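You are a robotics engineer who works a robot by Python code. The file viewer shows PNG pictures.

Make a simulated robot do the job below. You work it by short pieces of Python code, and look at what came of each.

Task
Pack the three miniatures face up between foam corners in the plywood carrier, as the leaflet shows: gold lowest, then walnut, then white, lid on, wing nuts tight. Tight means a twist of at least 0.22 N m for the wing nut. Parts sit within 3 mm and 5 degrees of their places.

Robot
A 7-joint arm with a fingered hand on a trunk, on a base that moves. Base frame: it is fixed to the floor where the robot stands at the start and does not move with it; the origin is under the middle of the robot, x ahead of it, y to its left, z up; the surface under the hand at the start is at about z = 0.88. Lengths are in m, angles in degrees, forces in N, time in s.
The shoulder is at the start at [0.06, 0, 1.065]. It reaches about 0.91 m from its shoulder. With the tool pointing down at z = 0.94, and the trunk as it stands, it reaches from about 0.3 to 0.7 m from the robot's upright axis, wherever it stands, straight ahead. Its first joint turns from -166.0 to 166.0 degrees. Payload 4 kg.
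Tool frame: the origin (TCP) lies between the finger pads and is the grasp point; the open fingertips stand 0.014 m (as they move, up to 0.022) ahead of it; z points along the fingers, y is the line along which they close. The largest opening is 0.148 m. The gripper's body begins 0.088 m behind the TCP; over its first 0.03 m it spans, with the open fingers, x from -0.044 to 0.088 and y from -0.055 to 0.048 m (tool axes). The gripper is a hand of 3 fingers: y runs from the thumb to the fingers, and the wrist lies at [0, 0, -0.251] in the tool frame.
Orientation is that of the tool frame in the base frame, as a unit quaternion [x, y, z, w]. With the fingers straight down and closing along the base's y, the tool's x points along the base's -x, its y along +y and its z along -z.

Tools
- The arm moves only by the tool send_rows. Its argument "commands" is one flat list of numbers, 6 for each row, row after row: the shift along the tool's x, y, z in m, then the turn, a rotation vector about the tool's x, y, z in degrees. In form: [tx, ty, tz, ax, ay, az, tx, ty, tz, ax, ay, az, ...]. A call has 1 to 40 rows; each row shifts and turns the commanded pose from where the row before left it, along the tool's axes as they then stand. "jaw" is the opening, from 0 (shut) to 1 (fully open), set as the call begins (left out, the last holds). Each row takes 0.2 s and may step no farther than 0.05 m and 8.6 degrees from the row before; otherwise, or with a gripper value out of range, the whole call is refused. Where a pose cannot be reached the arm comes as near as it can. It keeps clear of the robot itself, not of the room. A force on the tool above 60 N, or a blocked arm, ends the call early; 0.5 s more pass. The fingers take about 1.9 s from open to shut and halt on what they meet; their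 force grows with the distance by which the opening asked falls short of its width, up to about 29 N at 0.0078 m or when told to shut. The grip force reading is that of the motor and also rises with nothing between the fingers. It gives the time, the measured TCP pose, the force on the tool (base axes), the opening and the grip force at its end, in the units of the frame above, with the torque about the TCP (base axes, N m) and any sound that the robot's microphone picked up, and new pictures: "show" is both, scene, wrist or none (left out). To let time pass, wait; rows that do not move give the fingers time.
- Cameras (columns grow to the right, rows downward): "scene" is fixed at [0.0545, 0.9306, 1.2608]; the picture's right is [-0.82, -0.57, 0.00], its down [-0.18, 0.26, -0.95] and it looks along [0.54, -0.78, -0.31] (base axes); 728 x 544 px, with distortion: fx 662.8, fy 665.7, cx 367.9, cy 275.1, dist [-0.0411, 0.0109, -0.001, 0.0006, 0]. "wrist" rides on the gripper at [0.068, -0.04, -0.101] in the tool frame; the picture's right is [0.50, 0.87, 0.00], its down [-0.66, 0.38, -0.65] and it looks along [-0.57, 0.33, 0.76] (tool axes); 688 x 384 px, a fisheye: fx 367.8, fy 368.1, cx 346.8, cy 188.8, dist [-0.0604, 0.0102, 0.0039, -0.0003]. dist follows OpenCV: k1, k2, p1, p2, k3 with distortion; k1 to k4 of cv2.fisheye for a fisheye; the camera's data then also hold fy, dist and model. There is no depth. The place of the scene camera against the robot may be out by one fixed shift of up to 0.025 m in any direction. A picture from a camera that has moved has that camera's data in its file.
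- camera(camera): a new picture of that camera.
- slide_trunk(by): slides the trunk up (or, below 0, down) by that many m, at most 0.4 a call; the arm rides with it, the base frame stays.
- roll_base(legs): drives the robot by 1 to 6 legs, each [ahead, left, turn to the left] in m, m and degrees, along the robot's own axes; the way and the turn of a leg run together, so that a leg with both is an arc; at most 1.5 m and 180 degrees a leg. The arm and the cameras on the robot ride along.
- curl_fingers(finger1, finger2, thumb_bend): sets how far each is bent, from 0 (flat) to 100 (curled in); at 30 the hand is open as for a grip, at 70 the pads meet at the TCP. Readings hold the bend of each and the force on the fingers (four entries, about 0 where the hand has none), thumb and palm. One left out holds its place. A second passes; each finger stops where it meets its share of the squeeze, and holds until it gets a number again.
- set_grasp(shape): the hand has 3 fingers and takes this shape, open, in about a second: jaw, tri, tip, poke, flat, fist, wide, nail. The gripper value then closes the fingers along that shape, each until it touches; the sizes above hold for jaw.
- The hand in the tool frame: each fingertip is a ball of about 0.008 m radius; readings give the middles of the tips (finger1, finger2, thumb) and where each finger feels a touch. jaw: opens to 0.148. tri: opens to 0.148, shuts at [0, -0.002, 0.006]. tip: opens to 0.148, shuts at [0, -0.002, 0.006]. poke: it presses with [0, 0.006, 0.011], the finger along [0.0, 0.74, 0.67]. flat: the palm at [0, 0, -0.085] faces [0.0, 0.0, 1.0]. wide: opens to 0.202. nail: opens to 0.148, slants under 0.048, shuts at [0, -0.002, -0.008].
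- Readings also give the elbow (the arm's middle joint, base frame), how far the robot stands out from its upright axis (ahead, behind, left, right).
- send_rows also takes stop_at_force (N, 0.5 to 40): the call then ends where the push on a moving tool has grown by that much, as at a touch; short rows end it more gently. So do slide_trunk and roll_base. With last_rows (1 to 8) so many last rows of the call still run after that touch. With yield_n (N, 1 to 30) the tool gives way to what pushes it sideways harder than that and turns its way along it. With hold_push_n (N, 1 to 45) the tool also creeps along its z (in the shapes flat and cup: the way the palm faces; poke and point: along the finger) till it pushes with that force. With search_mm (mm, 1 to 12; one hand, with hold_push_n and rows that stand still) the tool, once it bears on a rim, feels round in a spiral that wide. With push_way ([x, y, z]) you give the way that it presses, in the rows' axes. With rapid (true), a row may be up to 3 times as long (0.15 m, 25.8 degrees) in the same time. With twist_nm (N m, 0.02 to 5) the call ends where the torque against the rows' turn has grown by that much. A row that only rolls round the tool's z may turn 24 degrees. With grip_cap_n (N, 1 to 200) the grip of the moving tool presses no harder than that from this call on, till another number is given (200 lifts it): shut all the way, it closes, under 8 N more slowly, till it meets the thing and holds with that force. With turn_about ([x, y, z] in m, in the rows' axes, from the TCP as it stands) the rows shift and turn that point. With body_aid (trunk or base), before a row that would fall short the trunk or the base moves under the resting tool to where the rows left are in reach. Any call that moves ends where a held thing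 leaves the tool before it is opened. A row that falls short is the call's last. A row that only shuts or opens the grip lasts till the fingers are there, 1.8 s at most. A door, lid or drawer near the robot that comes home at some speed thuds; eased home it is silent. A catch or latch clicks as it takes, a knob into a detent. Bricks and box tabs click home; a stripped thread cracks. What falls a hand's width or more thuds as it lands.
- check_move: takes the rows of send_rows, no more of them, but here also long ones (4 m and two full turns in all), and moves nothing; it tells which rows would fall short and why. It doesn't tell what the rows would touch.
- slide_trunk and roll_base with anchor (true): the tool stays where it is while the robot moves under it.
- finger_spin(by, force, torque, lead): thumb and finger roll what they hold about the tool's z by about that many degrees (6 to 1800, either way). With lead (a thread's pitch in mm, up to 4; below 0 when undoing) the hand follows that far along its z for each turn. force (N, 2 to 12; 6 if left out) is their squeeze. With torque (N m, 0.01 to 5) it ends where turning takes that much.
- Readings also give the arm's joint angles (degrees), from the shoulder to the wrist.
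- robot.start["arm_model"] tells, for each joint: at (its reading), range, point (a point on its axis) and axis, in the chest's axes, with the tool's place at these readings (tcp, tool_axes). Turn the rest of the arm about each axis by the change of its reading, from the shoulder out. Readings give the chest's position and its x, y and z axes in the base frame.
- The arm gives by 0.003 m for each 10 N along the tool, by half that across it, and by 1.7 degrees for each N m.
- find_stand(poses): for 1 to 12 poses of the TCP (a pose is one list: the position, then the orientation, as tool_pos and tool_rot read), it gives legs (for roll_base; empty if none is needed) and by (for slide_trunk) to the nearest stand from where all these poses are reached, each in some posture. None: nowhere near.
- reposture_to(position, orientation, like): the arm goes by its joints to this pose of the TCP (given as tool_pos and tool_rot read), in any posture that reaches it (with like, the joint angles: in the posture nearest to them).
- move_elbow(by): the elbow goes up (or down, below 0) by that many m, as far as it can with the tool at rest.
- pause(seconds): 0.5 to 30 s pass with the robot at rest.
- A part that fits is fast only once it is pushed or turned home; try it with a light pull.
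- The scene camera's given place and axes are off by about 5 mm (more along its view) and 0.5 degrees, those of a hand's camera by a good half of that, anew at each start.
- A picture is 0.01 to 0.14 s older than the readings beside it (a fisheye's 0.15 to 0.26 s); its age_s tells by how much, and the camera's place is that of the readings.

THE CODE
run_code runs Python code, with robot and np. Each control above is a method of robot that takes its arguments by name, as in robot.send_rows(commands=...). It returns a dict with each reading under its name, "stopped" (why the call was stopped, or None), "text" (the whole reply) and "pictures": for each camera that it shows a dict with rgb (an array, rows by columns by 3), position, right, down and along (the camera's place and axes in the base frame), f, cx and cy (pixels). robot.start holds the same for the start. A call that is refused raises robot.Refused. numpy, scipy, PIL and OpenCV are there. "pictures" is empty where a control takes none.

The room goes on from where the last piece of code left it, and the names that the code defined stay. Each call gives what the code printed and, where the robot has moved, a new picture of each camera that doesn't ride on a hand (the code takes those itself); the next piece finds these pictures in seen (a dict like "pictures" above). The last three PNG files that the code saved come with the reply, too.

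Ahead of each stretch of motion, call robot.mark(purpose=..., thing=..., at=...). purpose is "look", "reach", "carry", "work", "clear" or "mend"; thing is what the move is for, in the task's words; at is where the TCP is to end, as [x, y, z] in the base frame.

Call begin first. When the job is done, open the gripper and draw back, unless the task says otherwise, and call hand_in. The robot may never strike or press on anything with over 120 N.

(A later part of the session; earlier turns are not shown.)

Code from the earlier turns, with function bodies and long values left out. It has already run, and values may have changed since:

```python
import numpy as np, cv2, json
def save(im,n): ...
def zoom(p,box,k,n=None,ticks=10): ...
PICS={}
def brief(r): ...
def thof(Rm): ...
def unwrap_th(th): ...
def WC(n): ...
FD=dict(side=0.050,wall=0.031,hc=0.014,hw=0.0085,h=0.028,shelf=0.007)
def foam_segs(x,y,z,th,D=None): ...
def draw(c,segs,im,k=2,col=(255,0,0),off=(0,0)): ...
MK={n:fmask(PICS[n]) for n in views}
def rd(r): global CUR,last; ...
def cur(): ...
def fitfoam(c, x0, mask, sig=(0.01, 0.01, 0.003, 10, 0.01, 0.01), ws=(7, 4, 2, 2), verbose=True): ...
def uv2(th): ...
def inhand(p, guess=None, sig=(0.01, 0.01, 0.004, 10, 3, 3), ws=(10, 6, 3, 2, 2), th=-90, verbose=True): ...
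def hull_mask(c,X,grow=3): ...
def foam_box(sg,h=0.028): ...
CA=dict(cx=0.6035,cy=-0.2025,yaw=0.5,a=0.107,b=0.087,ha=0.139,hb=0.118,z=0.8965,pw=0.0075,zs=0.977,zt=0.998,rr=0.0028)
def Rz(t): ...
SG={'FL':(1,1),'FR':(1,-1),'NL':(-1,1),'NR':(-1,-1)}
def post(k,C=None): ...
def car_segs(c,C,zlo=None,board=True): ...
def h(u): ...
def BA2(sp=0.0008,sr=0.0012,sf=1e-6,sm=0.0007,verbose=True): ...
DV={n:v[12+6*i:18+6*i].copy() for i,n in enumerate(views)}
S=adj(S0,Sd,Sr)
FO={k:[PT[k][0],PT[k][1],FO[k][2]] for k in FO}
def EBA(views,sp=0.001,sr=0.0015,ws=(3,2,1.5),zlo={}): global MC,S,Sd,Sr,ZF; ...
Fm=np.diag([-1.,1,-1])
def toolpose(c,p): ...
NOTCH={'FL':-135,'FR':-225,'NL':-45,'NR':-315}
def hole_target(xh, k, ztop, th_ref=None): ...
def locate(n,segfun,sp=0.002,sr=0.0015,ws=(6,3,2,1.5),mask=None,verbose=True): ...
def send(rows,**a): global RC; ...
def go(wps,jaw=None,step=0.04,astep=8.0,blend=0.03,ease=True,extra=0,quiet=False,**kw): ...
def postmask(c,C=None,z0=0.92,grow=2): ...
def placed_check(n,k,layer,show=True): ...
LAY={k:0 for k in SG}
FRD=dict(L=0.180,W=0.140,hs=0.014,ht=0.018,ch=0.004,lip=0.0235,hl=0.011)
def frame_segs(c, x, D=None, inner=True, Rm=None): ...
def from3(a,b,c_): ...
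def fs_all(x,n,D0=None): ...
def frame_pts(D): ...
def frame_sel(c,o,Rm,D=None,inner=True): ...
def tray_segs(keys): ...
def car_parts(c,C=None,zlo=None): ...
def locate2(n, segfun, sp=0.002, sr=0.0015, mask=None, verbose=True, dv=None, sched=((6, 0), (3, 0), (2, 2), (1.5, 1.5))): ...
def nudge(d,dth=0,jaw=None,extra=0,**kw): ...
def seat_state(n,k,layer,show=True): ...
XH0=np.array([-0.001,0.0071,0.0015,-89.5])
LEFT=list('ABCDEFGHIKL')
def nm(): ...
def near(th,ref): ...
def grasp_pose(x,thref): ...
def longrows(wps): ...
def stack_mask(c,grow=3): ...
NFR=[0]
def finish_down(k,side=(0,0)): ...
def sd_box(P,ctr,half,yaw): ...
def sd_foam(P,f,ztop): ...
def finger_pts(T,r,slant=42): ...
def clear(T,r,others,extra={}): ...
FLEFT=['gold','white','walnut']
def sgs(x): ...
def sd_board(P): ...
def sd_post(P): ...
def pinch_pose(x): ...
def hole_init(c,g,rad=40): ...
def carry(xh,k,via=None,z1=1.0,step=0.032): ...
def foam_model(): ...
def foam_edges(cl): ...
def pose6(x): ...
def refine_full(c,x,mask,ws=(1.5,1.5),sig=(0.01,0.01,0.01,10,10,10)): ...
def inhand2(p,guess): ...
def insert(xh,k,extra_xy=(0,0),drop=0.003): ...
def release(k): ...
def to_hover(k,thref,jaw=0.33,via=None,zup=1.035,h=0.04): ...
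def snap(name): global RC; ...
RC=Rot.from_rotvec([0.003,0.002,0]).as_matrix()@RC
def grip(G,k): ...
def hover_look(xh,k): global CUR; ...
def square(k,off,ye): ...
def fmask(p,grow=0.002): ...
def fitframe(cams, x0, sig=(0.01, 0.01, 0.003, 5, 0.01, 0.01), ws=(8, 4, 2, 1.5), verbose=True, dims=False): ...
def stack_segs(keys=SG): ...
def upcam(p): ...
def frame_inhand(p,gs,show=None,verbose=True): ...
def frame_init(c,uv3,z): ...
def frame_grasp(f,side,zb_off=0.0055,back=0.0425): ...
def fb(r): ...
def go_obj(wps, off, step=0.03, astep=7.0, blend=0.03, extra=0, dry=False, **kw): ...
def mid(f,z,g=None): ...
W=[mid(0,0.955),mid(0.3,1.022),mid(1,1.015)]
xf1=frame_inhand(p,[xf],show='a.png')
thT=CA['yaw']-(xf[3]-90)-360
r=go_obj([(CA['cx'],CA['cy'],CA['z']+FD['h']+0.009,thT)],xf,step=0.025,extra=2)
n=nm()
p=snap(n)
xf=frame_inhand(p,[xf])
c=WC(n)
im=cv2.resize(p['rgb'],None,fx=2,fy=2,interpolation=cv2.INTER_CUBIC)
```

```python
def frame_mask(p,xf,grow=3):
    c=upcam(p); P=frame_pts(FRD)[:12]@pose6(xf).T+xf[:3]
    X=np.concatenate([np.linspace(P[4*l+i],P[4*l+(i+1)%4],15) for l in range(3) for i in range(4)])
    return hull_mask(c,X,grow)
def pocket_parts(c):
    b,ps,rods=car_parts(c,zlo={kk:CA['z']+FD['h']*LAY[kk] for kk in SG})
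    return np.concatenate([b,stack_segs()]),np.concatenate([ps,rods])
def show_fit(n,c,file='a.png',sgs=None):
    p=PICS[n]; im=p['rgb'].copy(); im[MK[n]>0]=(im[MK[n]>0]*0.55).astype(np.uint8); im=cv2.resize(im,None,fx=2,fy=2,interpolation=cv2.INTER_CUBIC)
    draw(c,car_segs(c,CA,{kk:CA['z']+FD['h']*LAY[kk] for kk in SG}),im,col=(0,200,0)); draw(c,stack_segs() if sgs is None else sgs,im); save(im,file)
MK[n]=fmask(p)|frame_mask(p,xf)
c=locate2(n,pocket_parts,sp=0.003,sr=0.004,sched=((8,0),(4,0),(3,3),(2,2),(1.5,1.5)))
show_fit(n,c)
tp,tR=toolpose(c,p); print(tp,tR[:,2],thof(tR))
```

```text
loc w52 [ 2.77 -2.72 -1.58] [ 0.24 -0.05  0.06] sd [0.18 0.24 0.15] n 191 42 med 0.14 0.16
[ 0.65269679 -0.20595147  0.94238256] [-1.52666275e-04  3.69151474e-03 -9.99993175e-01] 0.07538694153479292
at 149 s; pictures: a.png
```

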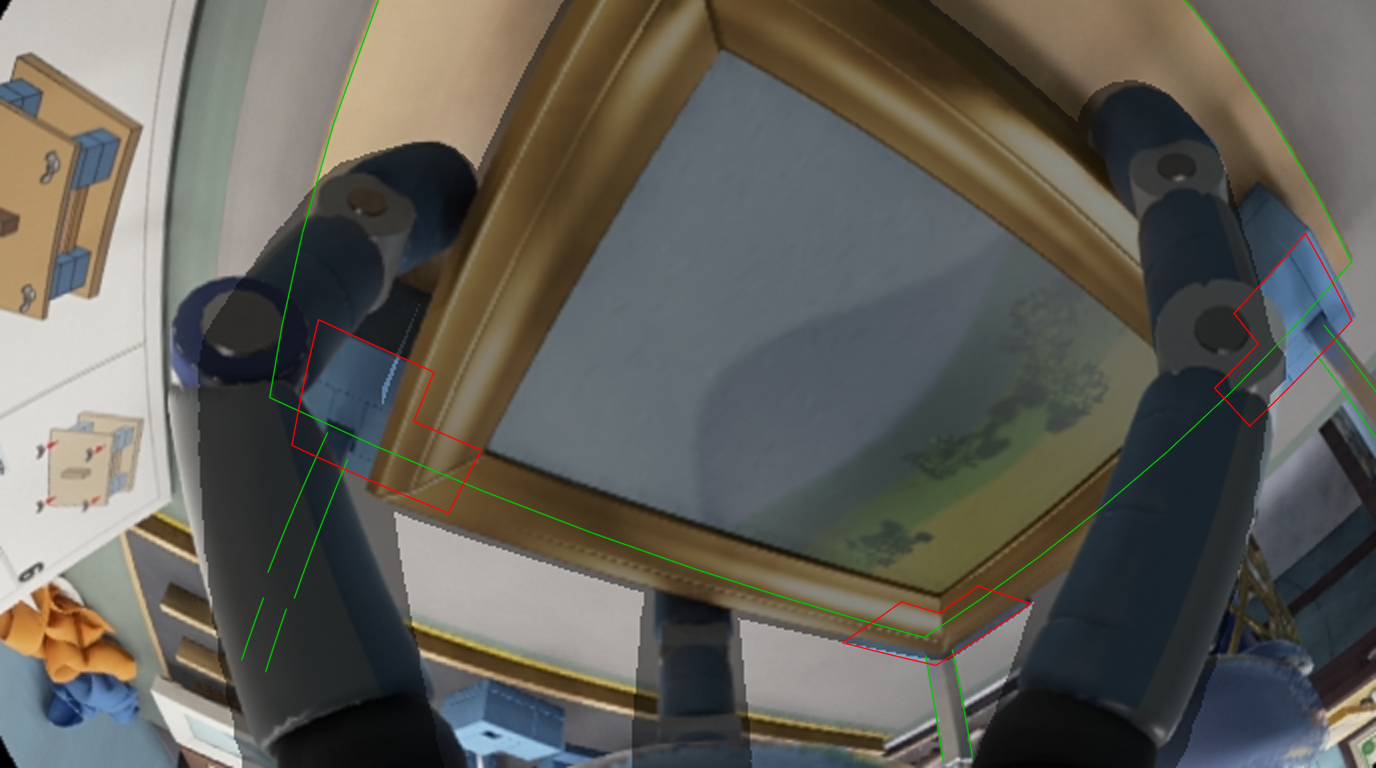

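```python
for k_ in FRD: FRD[k_]=FRD[k_]*0.9855
print(FRD)
xf=frame_inhand(p,[np.r_[0.0011,0.0413,-0.0116,xf[3:]]])
def pocket_state(tp,tR,xf,verbose=True):
    Rw=tR@Fm@pose6(xf); o=tp+tR@Fm@xf[:3]; C=frame_pts(FRD)[:4]@Rw.T+o
    Cl=(C-[CA['cx'],CA['cy'],0])@Rz(CA['yaw']); ol=(o-[CA['cx'],CA['cy'],0])@Rz(CA['yaw'])
    ye=(np.degrees(np.arctan2(Rw[1,0],Rw[0,0]))-CA['yaw']+90)%180-90
    if verbose:
        print('centre off mm',(ol[:2]*1e3).round(2),'z %.4f'%ol[2],'yaw err %.2f'%ye,'normal',Rw[:,2].round(4))
        for q in Cl: print('  corner',np.sign(q[:2]),'gap mm',((np.array([0.0911,0.07065])-np.abs(q[:2]))*1e3).round(2),'z %.4f'%q[2])
    return ol,ye
ol,ye=pocket_state(tp,tR,xf)
```

```text
{'L': np.float64(0.1804241146401169), 'W': np.float64(0.13979948609391468), 'hs': np.float64(0.010614347994099497), 'ht': np.float64(0.013843793309942327), 'ch': np.float64(0.0015764549200531514), 'lip': np.float64(0.02245855875842627), 'hl': np.float64(0.0073588345374713746)}
frame in hand [-0.0009  0.0413 -0.0116] [89.73 -2.58 -0.89] score 443
centre off mm [ 7.37 -1.81] z 0.9308 yaw err 0.30 normal [-0.0448 -0.0193  0.9988]
  corner [-1. -1.] gap mm [ 8.77 -1.51] z 0.9254
  corner [-1.  1.] gap mm [7.93 3.04] z 0.9282
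  corner [1. 1.] gap mm [-5.97  2.11] z 0.9362
  corner [ 1. -1.] gap mm [-6.81 -0.58] z 0.9335
at 149 s; pictures: none, as the robot has not moved
```

```python
def pocket_look(xf,dv=None,show=True):
    n=nm(); p=snap(n); xf=frame_inhand(p,[xf]); MK[n]=fmask(p,grow=0.001)|frame_mask(p,xf,grow=2)
    c=locate2(n,pocket_parts,sp=0.003,sr=0.004,dv=dv,sched=((8,0),(4,0),(3,3),(2,2),(1.5,1.5)))
    if show: show_fit(n,c)
    tp,tR=toolpose(c,p); ol,ye=pocket_state(tp,tR,xf); return xf,ol,ye,n
def obj_nudge(d,dth,off,extra=3,**kw):
    # shift the held thing by d and turn it about its own centre
    o=RC@Fm@np.array(off[:3]); dd=np.array(d,float)+o-Rz(dth)@o
    return nudge(dd,dth,extra=extra,**kw)
r=obj_nudge([-ol[0]+0.0003,-ol[1],-0.002],-ye,xf); brief(r)
xf,ol,ye,n=pocket_look(xf,DV[n].copy())
```

```text
t 149.5 stop None pos [0.6424, -0.203, 0.9424] th -0.49 z [ 0.0028 -0.     -1.    ] F [-0.4, -0.4, -1.2] T [-0.01, -0.06, -0.03] gap 0.109 gf 9.2
frame in hand [-0.0009  0.0413 -0.0115] [89.73 -2.57 -0.85] score 456
loc w53 [ 2.82 -2.49 -1.93] [ 0.09 -0.01  0.09] sd [0.16 0.2  0.1 ] n 210 49 med 0.17 0.20
centre off mm [0.15 0.55] z 0.9288 yaw err -0.20 normal [-0.0463 -0.0178  0.9988]
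  corner [-1. -1.] gap mm [0.95 1.63] z 0.9234
  corner [-1.  1.] gap mm [ 1.31 -0.1 ] z 0.9259
  corner [1. 1.] gap mm [0.66 0.52] z 0.9342
  corner [ 1. -1.] gap mm [1.02 1.01] z 0.9317
at 150 s; pictures: scene, a.png
```

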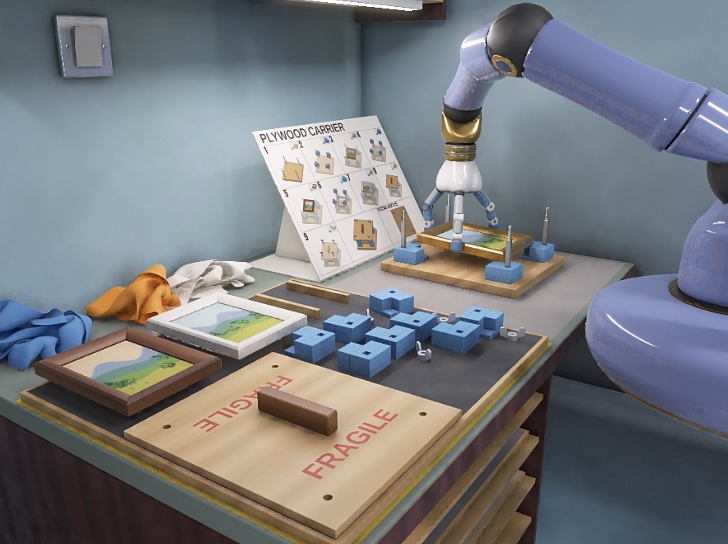

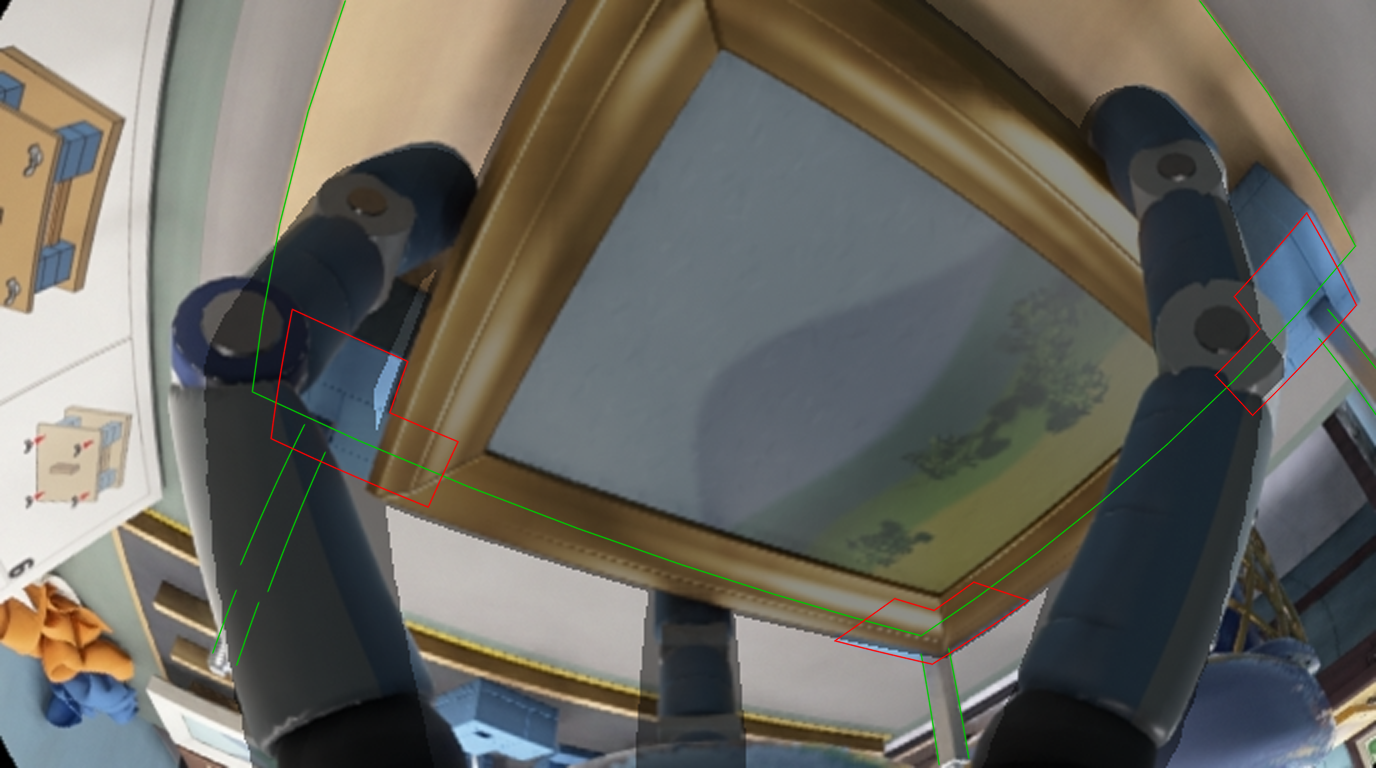

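```python
def vrows(ds,extra=0):
    rows=[]
    for d in ds: rows+=list(RC.T@np.array(d,float))+[0,0,0]
    return rows+[0.0]*6*extra
r=send(vrows([(0.0001,-0.0006,-0.0015),(0,0,-0.004),(0,0,-0.004),(0,0,-0.003)],3),stop_at_force=2.5); brief(r); fb(r)
xf,ol,ye,n=pocket_look(xf,DV[n].copy())
```

```text
t 151.1 stop None pos [0.6411, -0.2024, 0.9304] th -0.49 z [ 0.0028 -0.     -1.    ] F [0.3, -1.2, -1.6] T [0.04, -0.02, 0.0] gap 0.1089 gf 9.8
{'time_s': 151.1, 'stopped': None, 'finger forces': [8.5, 7.9, 0.0, 0.0, 3.9, 0.0], 'fingertips': [[0.0775, 0.0412, 0.0009], [-0.0751, 0.0402, 0.0036], [0.0, -0.0567, 0.0048]], 'touch': [[0.0714, 0.0392, -0.0041], [-0.0688, 0.0395, -0.0046], [-0.0002, -0.0503, 0.0056]], 'gripper_force': 9.8, 'mean force': [1.24, -0.38, -1.41], 'shape': 'fingers'}
frame in hand [-0.0011  0.0412 -0.0113] [89.82 -2.1  -0.86] score 456
loc w54 [ 2.72 -0.71 -1.77] [-0.07  0.01  0.12] sd [0.15 0.18 0.07] n 273 54 med 0.21 0.25
centre off mm [-1.08  0.72] z 0.9169 yaw err -0.11 normal [-0.0375 -0.0152  0.9992]
  corner [-1. -1.] gap mm [-0.21  1.65] z 0.9124
  corner [-1.  1.] gap mm [-0.03 -0.13] z 0.9146
  corner [1. 1.] gap mm [1.94 0.2 ] z 0.9213
  corner [ 1. -1.] gap mm [2.12 1.31] z 0.9192
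at 151 s; pictures: scene, a.png
```

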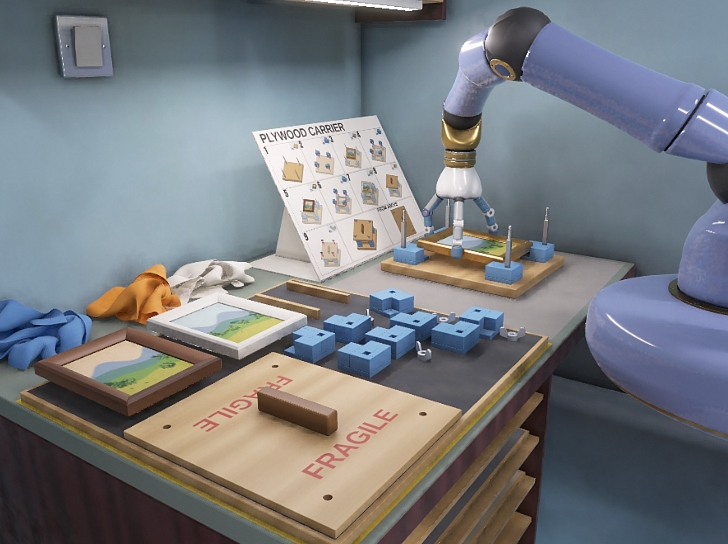

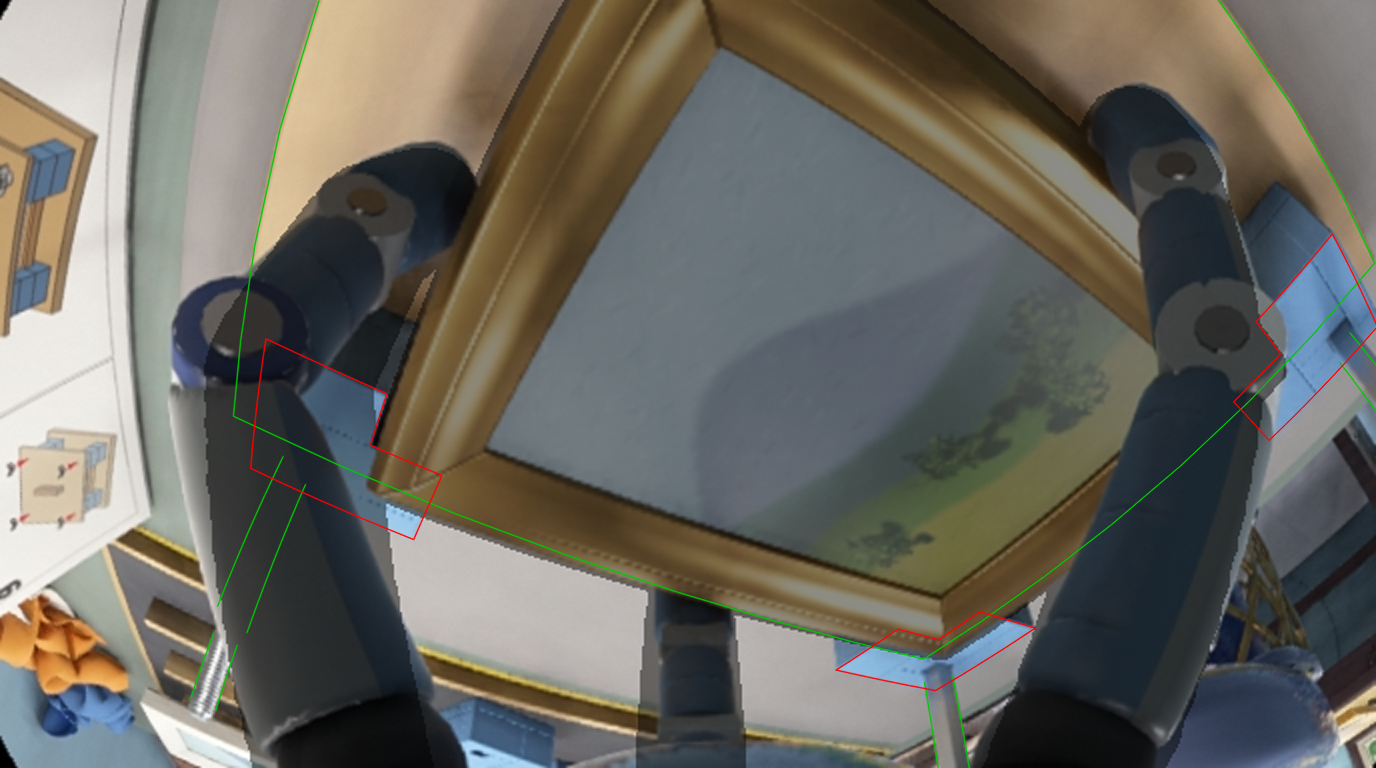

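```python
r=send(vrows([(0.0009,-0.0007,-0.001),(0,0,-0.004),(0,0,-0.004),(0,0,-0.004),(0,0,-0.003),(0,0,-0.0015)],3),stop_at_force=4.5); brief(r); fb(r)
xf,ol,ye,n=pocket_look(xf,DV[n].copy())
```

```text
t 152.7 stop stopped in row 6: the force on the tool changed by as much as was asked; the commanded pose now lies on the row's line, as far along as the tool got pos [0.6414, -0.2032, 0.9161] th -0.73 z [-0.0057 -0.0028 -1.    ] F [0.3, -0.8, 0.2] T [-0.06, 0.04, -0.02] gap 0.1085 gf 9.3
{'time_s': 152.7, 'stopped': "stopped in row 6: the force on the tool changed by as much as was asked; the commanded pose now lies on the row's line, as far along as the tool got", 'finger forces': [8.1, 7.8, 0.0, 0.0, 3.5, 0.0], 'fingertips': [[0.0776, 0.0401, 0.0014], [-0.0745, 0.0382, 0.0027], [0.0, -0.0567, 0.0048]], 'touch': [[0.0711, 0.0407, -0.0036], [-0.069, 0.0391, -0.0042], [0.0004, -0.0493, 0.0055]], 'gripper_force': 9.3, 'mean force': None, 'shape': 'fingers'}
frame in hand [-0.0009  0.0415 -0.0109] [89.78 -0.47 -0.75] score 439
loc w55 [ 2.32 -2.17 -1.39] [ 0.24  0.04 -0.05] sd [0.16 0.18 0.06] n 368 56 med 0.26 0.55
centre off mm [-1.72 -0.26] z 0.9044 yaw err -0.39 normal [-0.0045 -0.0162  0.9999]
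  corner [-1. -1.] gap mm [-1.3   1.11] z 0.9029
  corner [-1.  1.] gap mm [-0.36  0.41] z 0.9051
  corner [1. 1.] gap mm [2.14 1.64] z 0.9059
  corner [ 1. -1.] gap mm [ 3.08 -0.12] z 0.9037
at 153 s; pictures: scene, a.png
```

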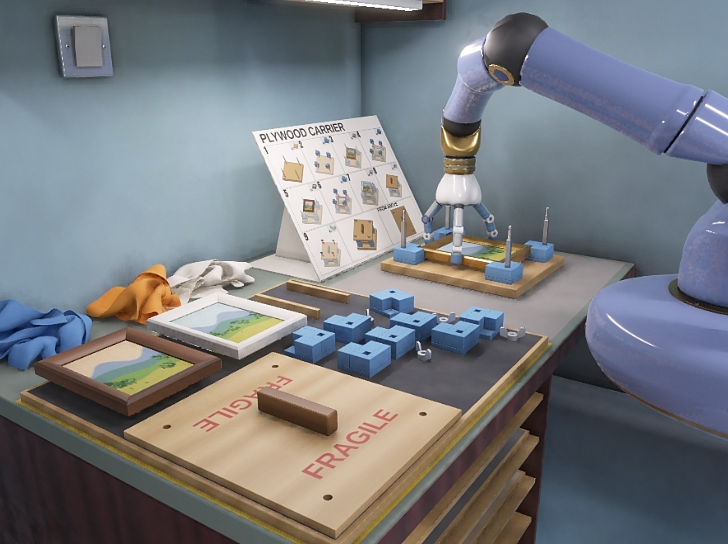

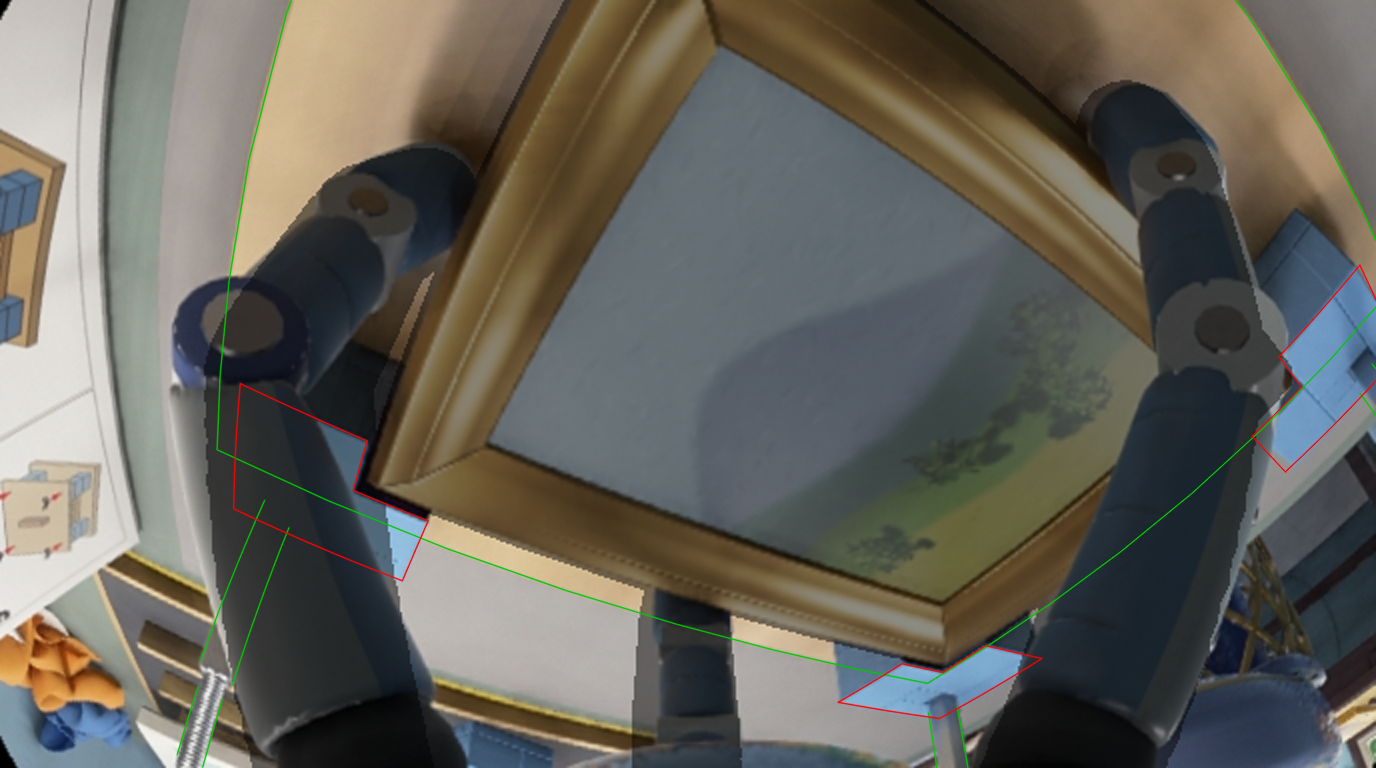

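```python
robot.mark(purpose='clear',thing='gold miniature',at=[0.6414,-0.2032,1.04])
r=rd(robot.curl_fingers(finger1=20,finger2=22,thumb_bend=31)); fb(r); print(r['bend'],r['tool_pos'])
xf,ol,ye,n=pocket_look(xf,DV[n].copy())
print(XH0, NOTCH, FO)
```

```text
{'time_s': 154.0, 'stopped': None, 'finger forces': [0.0, 0.0, 0.0, 0.0, 0.0, 0.0], 'fingertips': [[0.0826, 0.044, -0.002], [-0.0806, 0.0431, -0.0004], [-0.0002, -0.0788, 0.0036]], 'touch': None, 'gripper_force': 0.1, 'mean force': [1.33, -0.24, 0.93], 'shape': 'fingers'}
[20.0, 22.0, 32.0] [0.6401, -0.2029, 0.9173]
frame in hand [-0.0013  0.041  -0.0106] [ 8.967e+01 -3.000e-02 -7.800e-01] score 513
loc w56 [ 1.64 -2.62 -1.97] [ 0.2  -0.19 -0.22] sd [0.17 0.18 0.07] n 343 45 med 0.25 0.58
centre off mm [-1.82 -0.32] z 0.9043 yaw err -0.49 normal [-0.003  -0.0178  0.9998]
  corner [-1. -1.] gap mm [-1.52  1.21] z 0.9029
  corner [-1.  1.] gap mm [-0.33  0.32] z 0.9054
  corner [1. 1.] gap mm [2.12 1.86] z 0.9058
  corner [ 1. -1.] gap mm [ 3.3  -0.33] z 0.9033
[-5.00e-04  7.30e-03  0.00e+00 -8.95e+01] {'FL': -135, 'FR': -225, 'NL': -45, 'NR': -315} {'A': [np.float64(0.605810140102865), np.float64(0.08844904188378866), np.float64(119.03890823839885)], 'B': [np.float64(0.4560518752946999), np.float64(0.08690770048785176), np.float64(138.49260085693794)], 'C': [np.float64(0.3734679898208734), np.float64(0.17098659492476498), np.float64(-44.246199731346785)], 'D': [np.float64(0.44150842424198083), np.float64(0.17213191345923823), np.float64(-43.83395994314925)], 'E': [np.float64(0.5097566247766805), np.float64(0.17352455265624878), np.float64(-43.90208983230434)], 'F': [np.float64(0.5084625182094953), np.float64(0.237704869835144), np.float64(-43.88149989558072)], 'G': [np.float64(0.5071592601461843), np.float64(0.30195885656418264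), np.float64(-43.90502361862163)], 'H': [np.float64(0.5841213505795055), np.float64(0.2335394304239936), np.float64(-40.59727050676161)], 'I': [np.float64(0.5928876624412074), np.float64(0.28832185292932777), np.float64(45.804976518903125)], 'J': [np.float64(0.3703933716626953), np.float64(0.2991977959944263), np.float64(-43.8725971689586)], 'K': [np.float64(0.4649087465705382), np.float64(0.28742879623719814), np.float64(171.34495212141857)], 'L': [np.float64(0.37170944130995276), np.float64(0.2348872790378931), np.float64(-43.86779233921585)]}
at 154 s; pictures: scene, a.png
```

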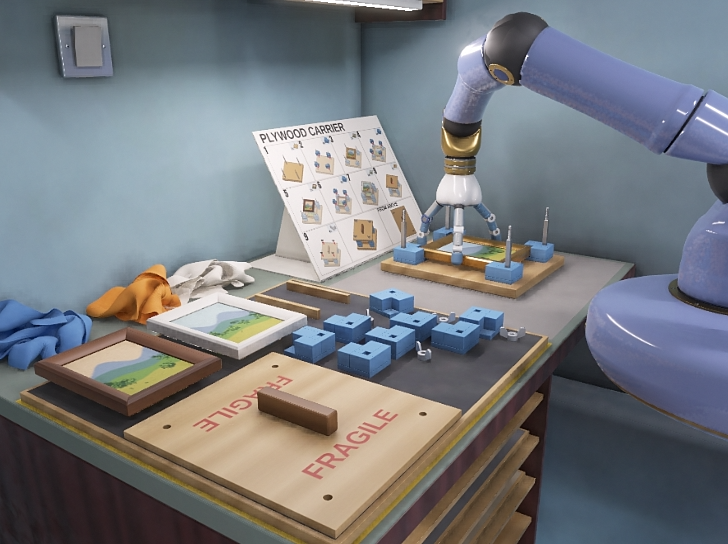

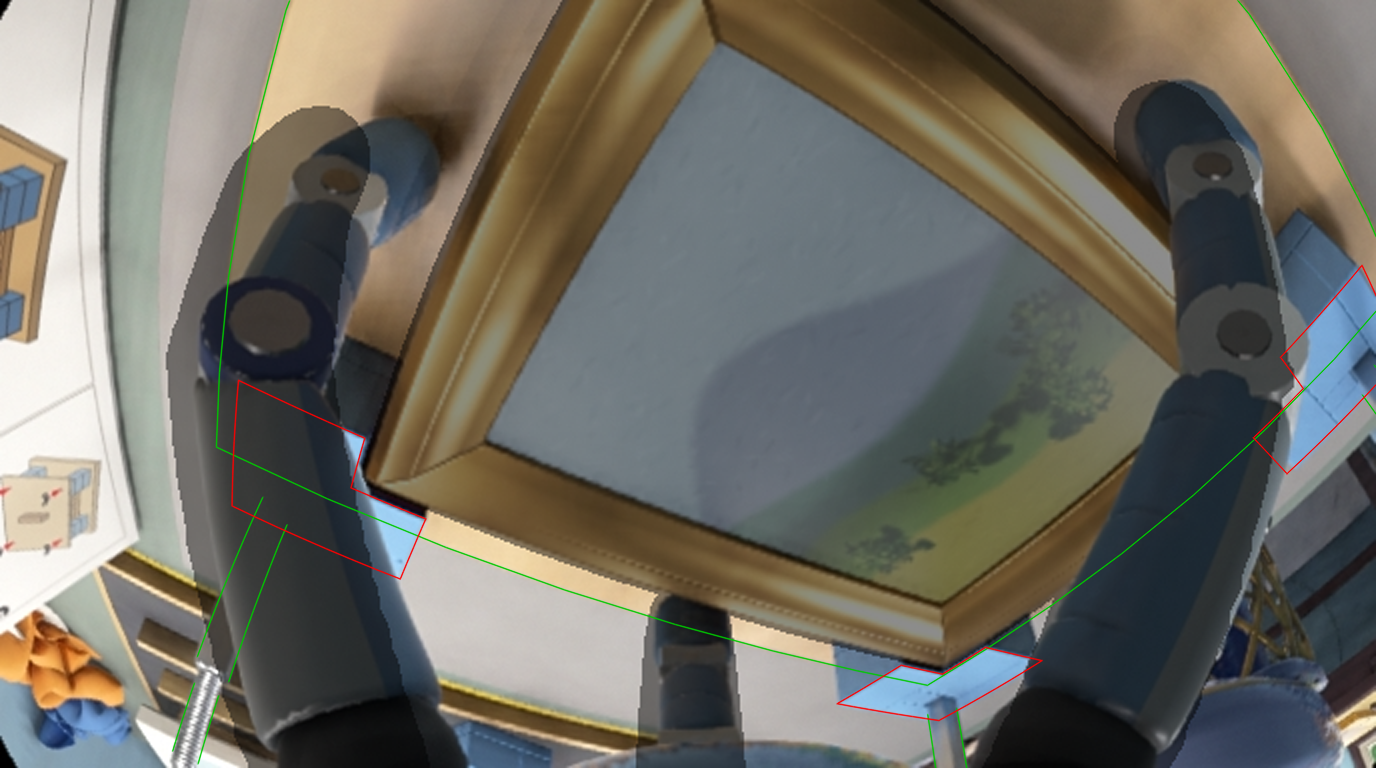

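```python
FLEFT.remove('gold'); NFR[0]=1
p0=cur()[0]; th0=unwrap_th(thof(RC))
r=go([(p0[0],p0[1],1.035,th0)],step=0.04)
r=rd(robot.set_grasp(shape='jaw')); fb(r)
n=nm(); p=snap(n); c=WC(n); print(n)
MK[n]=fmask(p)|stack_mask(c); MK[n][368:]=1
c=locate2(n,lambda c:car_parts(c,zlo={kk:CA['z']+FD['h']*LAY[kk] for kk in SG})[:2],sp=0.003,sr=0.004,sched=((8,0),(4,0),(3,3),(2,2),(1.5,1.5)))
x,sgl=fitframe([(c,fmask(p))],[CA['cx'],CA['cy'],0.903,CA['yaw']],sig=(0.003,0.003,0.003,2,1.5,1.5),ws=(5,3,2,1.5))
im=cv2.resize(p['rgb'],None,fx=2,fy=2,interpolation=cv2.INTER_CUBIC); save(im.copy(),'b.png'); draw(c,sgl[0],im); draw(c,stack_segs(),im,col=(0,200,0)); save(im,'a.png')
```

```text
t 155.2 stop None pos [0.6399, -0.2023, 1.0328] th -0.65 z [-0.     -0.0028 -1.    ] F [-0.3, 0.4, -0.1] T [-0.01, 0.02, 0.01] gap 0.1362 gf 0.1
{'time_s': 156.1, 'stopped': None, 'finger forces': [0.0, 0.0, 0.0, 0.0, 0.0, 0.1], 'fingertips': [[0.0723, 0.0418, 0.0045], [-0.0719, 0.041, 0.0063], [-0.0003, -0.0818, 0.0057]], 'touch': None, 'gripper_force': 0.0, 'mean force': None, 'shape': 'jaw'}
w57
loc w57 [ 0.79 -1.58  1.11] [-0.13 -0.3  -0.19] sd [0.34 0.31 0.2 ] n 188 59 med 0.12 0.19
frame [ 0.6021 -0.2051  0.907 ] [-1.17  0.67 -1.06] n [444] med 0.23
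at 156 s; pictures: scene, b.png, a.png
```

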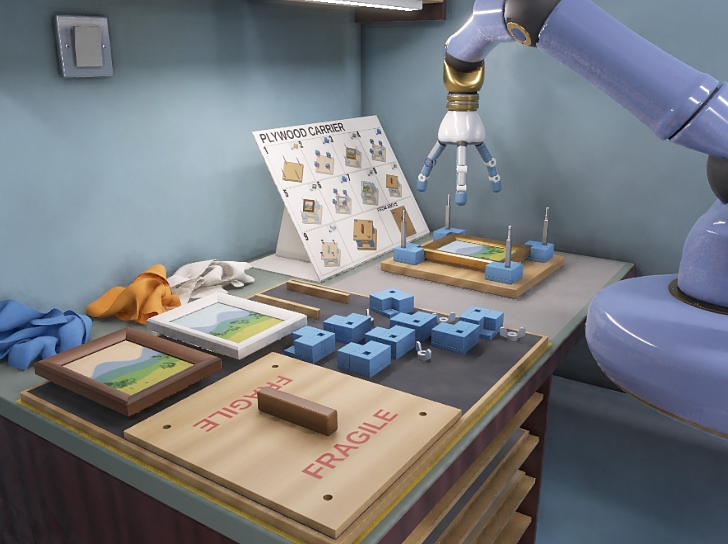

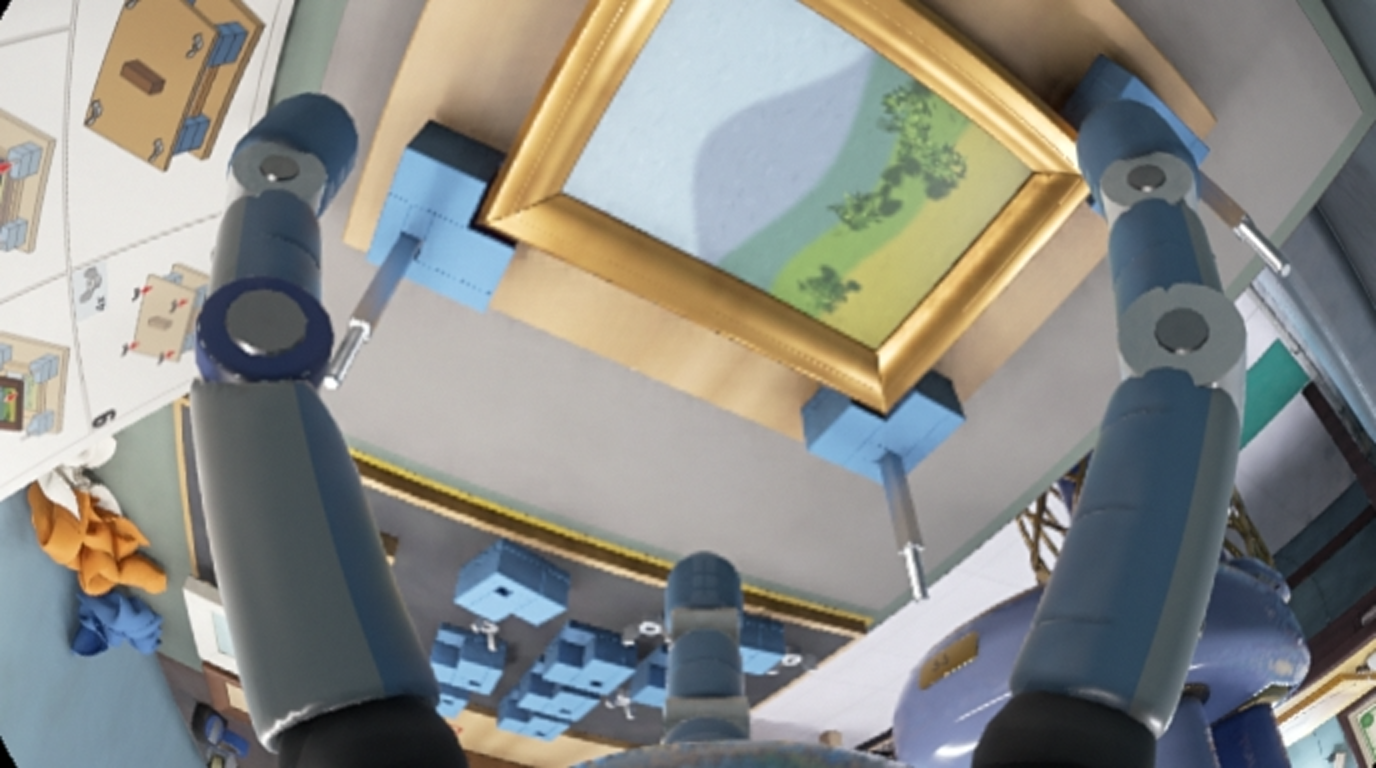

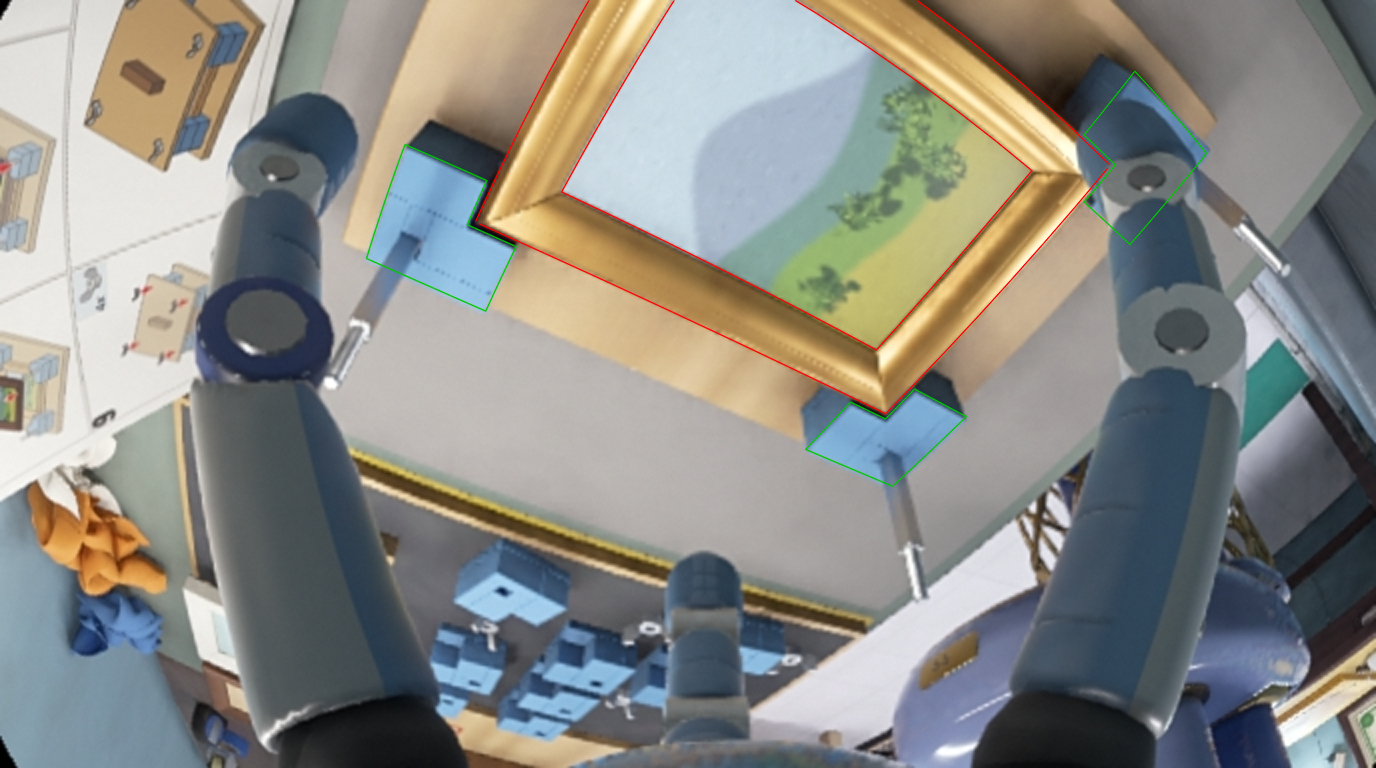

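```python
ims=[robot.camera(camera='scene')['pictures']['scene']['rgb'].astype(np.float32) for i in range(6)]
sc=dict(S); sc['rgb']=np.mean(ims,0).astype(np.uint8)
zoom(sc,(375,195,570,305),7,'a.png')
x,sgl=fitframe([(c,fmask(p)),(sc,None)],[CA['cx'],CA['cy'],0.903,CA['yaw']],sig=(0.003,0.003,0.003,2,1.5,1.5),ws=(4,3,2,1.5),dims=True)
```

```text
frame [ 0.6016 -0.2048  0.9002] [-1.06  2.71 -0.83] n [420, 101] med 0.21 [ 0.1815  0.14    0.0103  0.0138 -0.0014  0.0223  0.0124]
at 156 s; pictures: a.png
```

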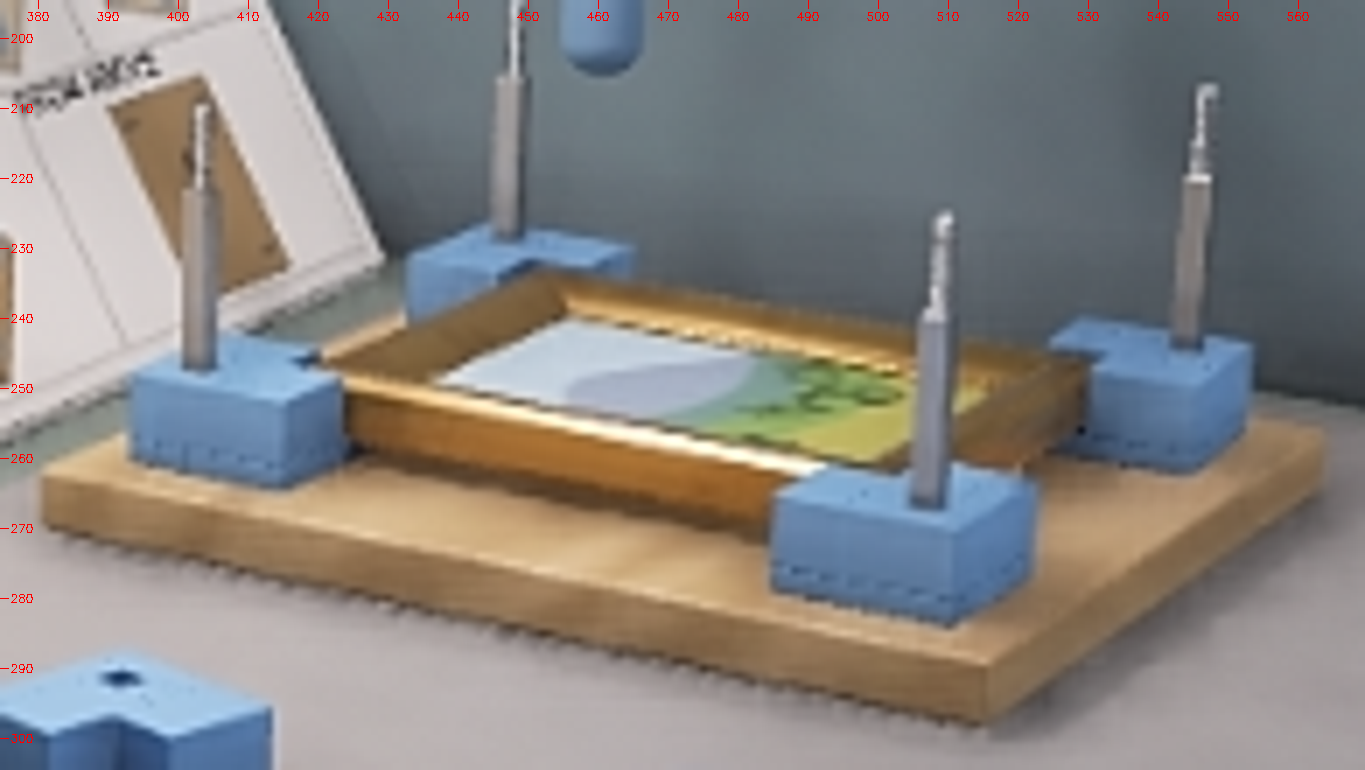

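```python
G=to_hover('A',-241,jaw=0.33); print(G, clear(G,0.033,[k for k in LEFT if k!='A']))
```

```text
t 160.2 stop None pos [0.6017, 0.0954, 0.9589] th 118.96 z [-0.001   0.0039 -1.    ] F [-0.9, -0.7, -0.2] T [0.0, 0.01, 0.02] gap 0.0489 gf 0.0
foam [0.6043 0.0862 0.9139] [119.17   0.     0.  ] n 154 med 0.13
map [6.058000e-01 8.840000e-02 1.190389e+02] w58 move [ -1.5  -2.6 -44.5]
[ 6.00339740e-01  9.23543517e-02  9.13923777e-01 -2.40830921e+02] {}
at 160 s; pictures: scene, b.png
```

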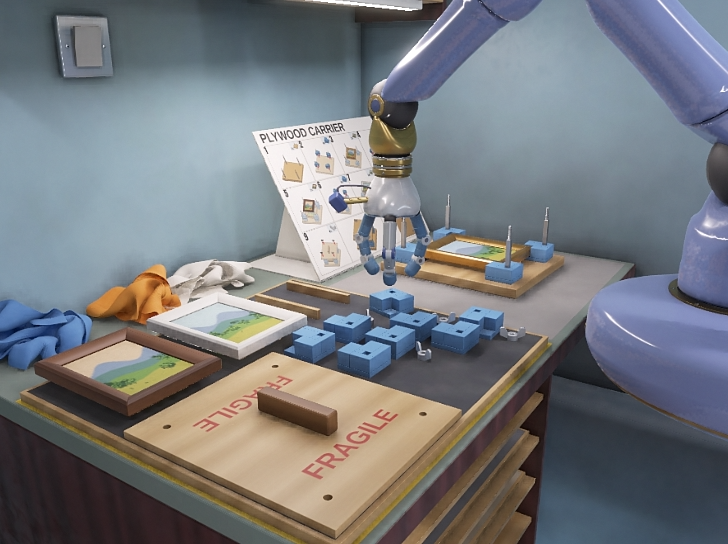

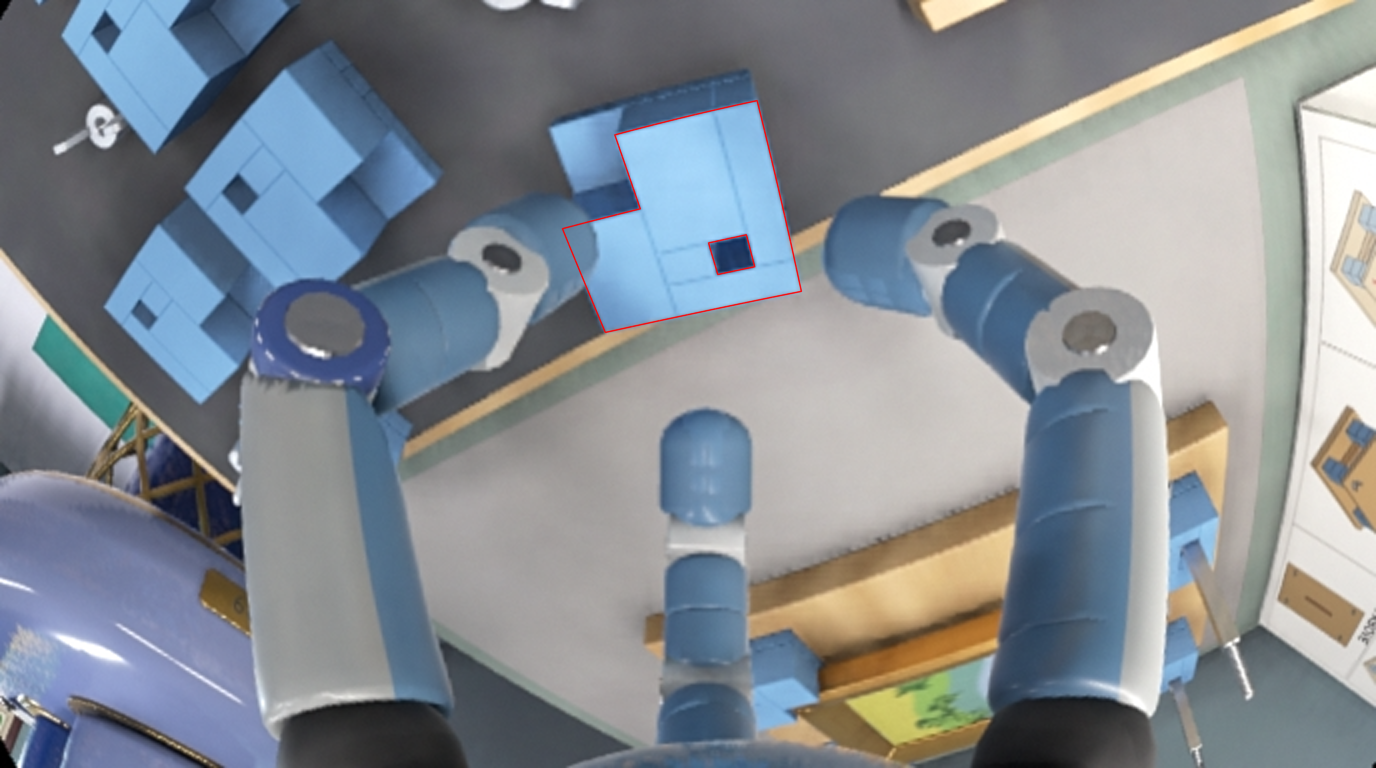

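```python
xh=grip(G,'A')
xh=carry(xh,'NR')
```

```text
t 162.4 stop None pos [0.5993, 0.0912, 0.9144] th 118.96 z [-0.001   0.0039 -1.    ] F [0.1, 0.8, 0.4] T [-0.03, 0.0, 0.03] gap 0.0489 gf 0.1
[8.6, 7.2, 0.0, 0.0, 10.2, 0.0] 0.0379 10.0 [[0.0197, 0.0123, 0.0043], [-0.0195, 0.0105, 0.0041], [0.0003, -0.025, 0.0053]]
inhand [0.0006 0.0069 0.0015] [-89.46   1.12  -0.54] n 166 med 0.16
t 167.7 stop None pos [0.503, -0.2888, 1.0357] th 43.95 z [ 0.0037 -0.0016 -1.    ] F [-0.3, 0.0, -0.2] T [0.03, -0.01, -0.01] gap 0.0379 gf 8.2
[5.4, 4.0, 0.0, 0.0, 10.2, 0.0] [[0.0215, 0.0112, 0.0049], [-0.0195, 0.0095, 0.0035], [-0.0001, -0.0261, 0.0058]]
inhand [0.0004 0.0056 0.0012] [-88.56   1.51  -0.28] n 169 med 0.15
loc w60 [ 2.04 -2.38 -0.13] [-0.04 -0.01 -0.  ] sd [0.25 0.26 0.19] n 84 16 med 0.07 0.05
w60 hole off [ 6.06000e+00 -6.60000e-01  1.03683e+03] tilt [ 0.0026 -0.0027 -1.    ]
at 168 s; pictures: scene, a.png
```

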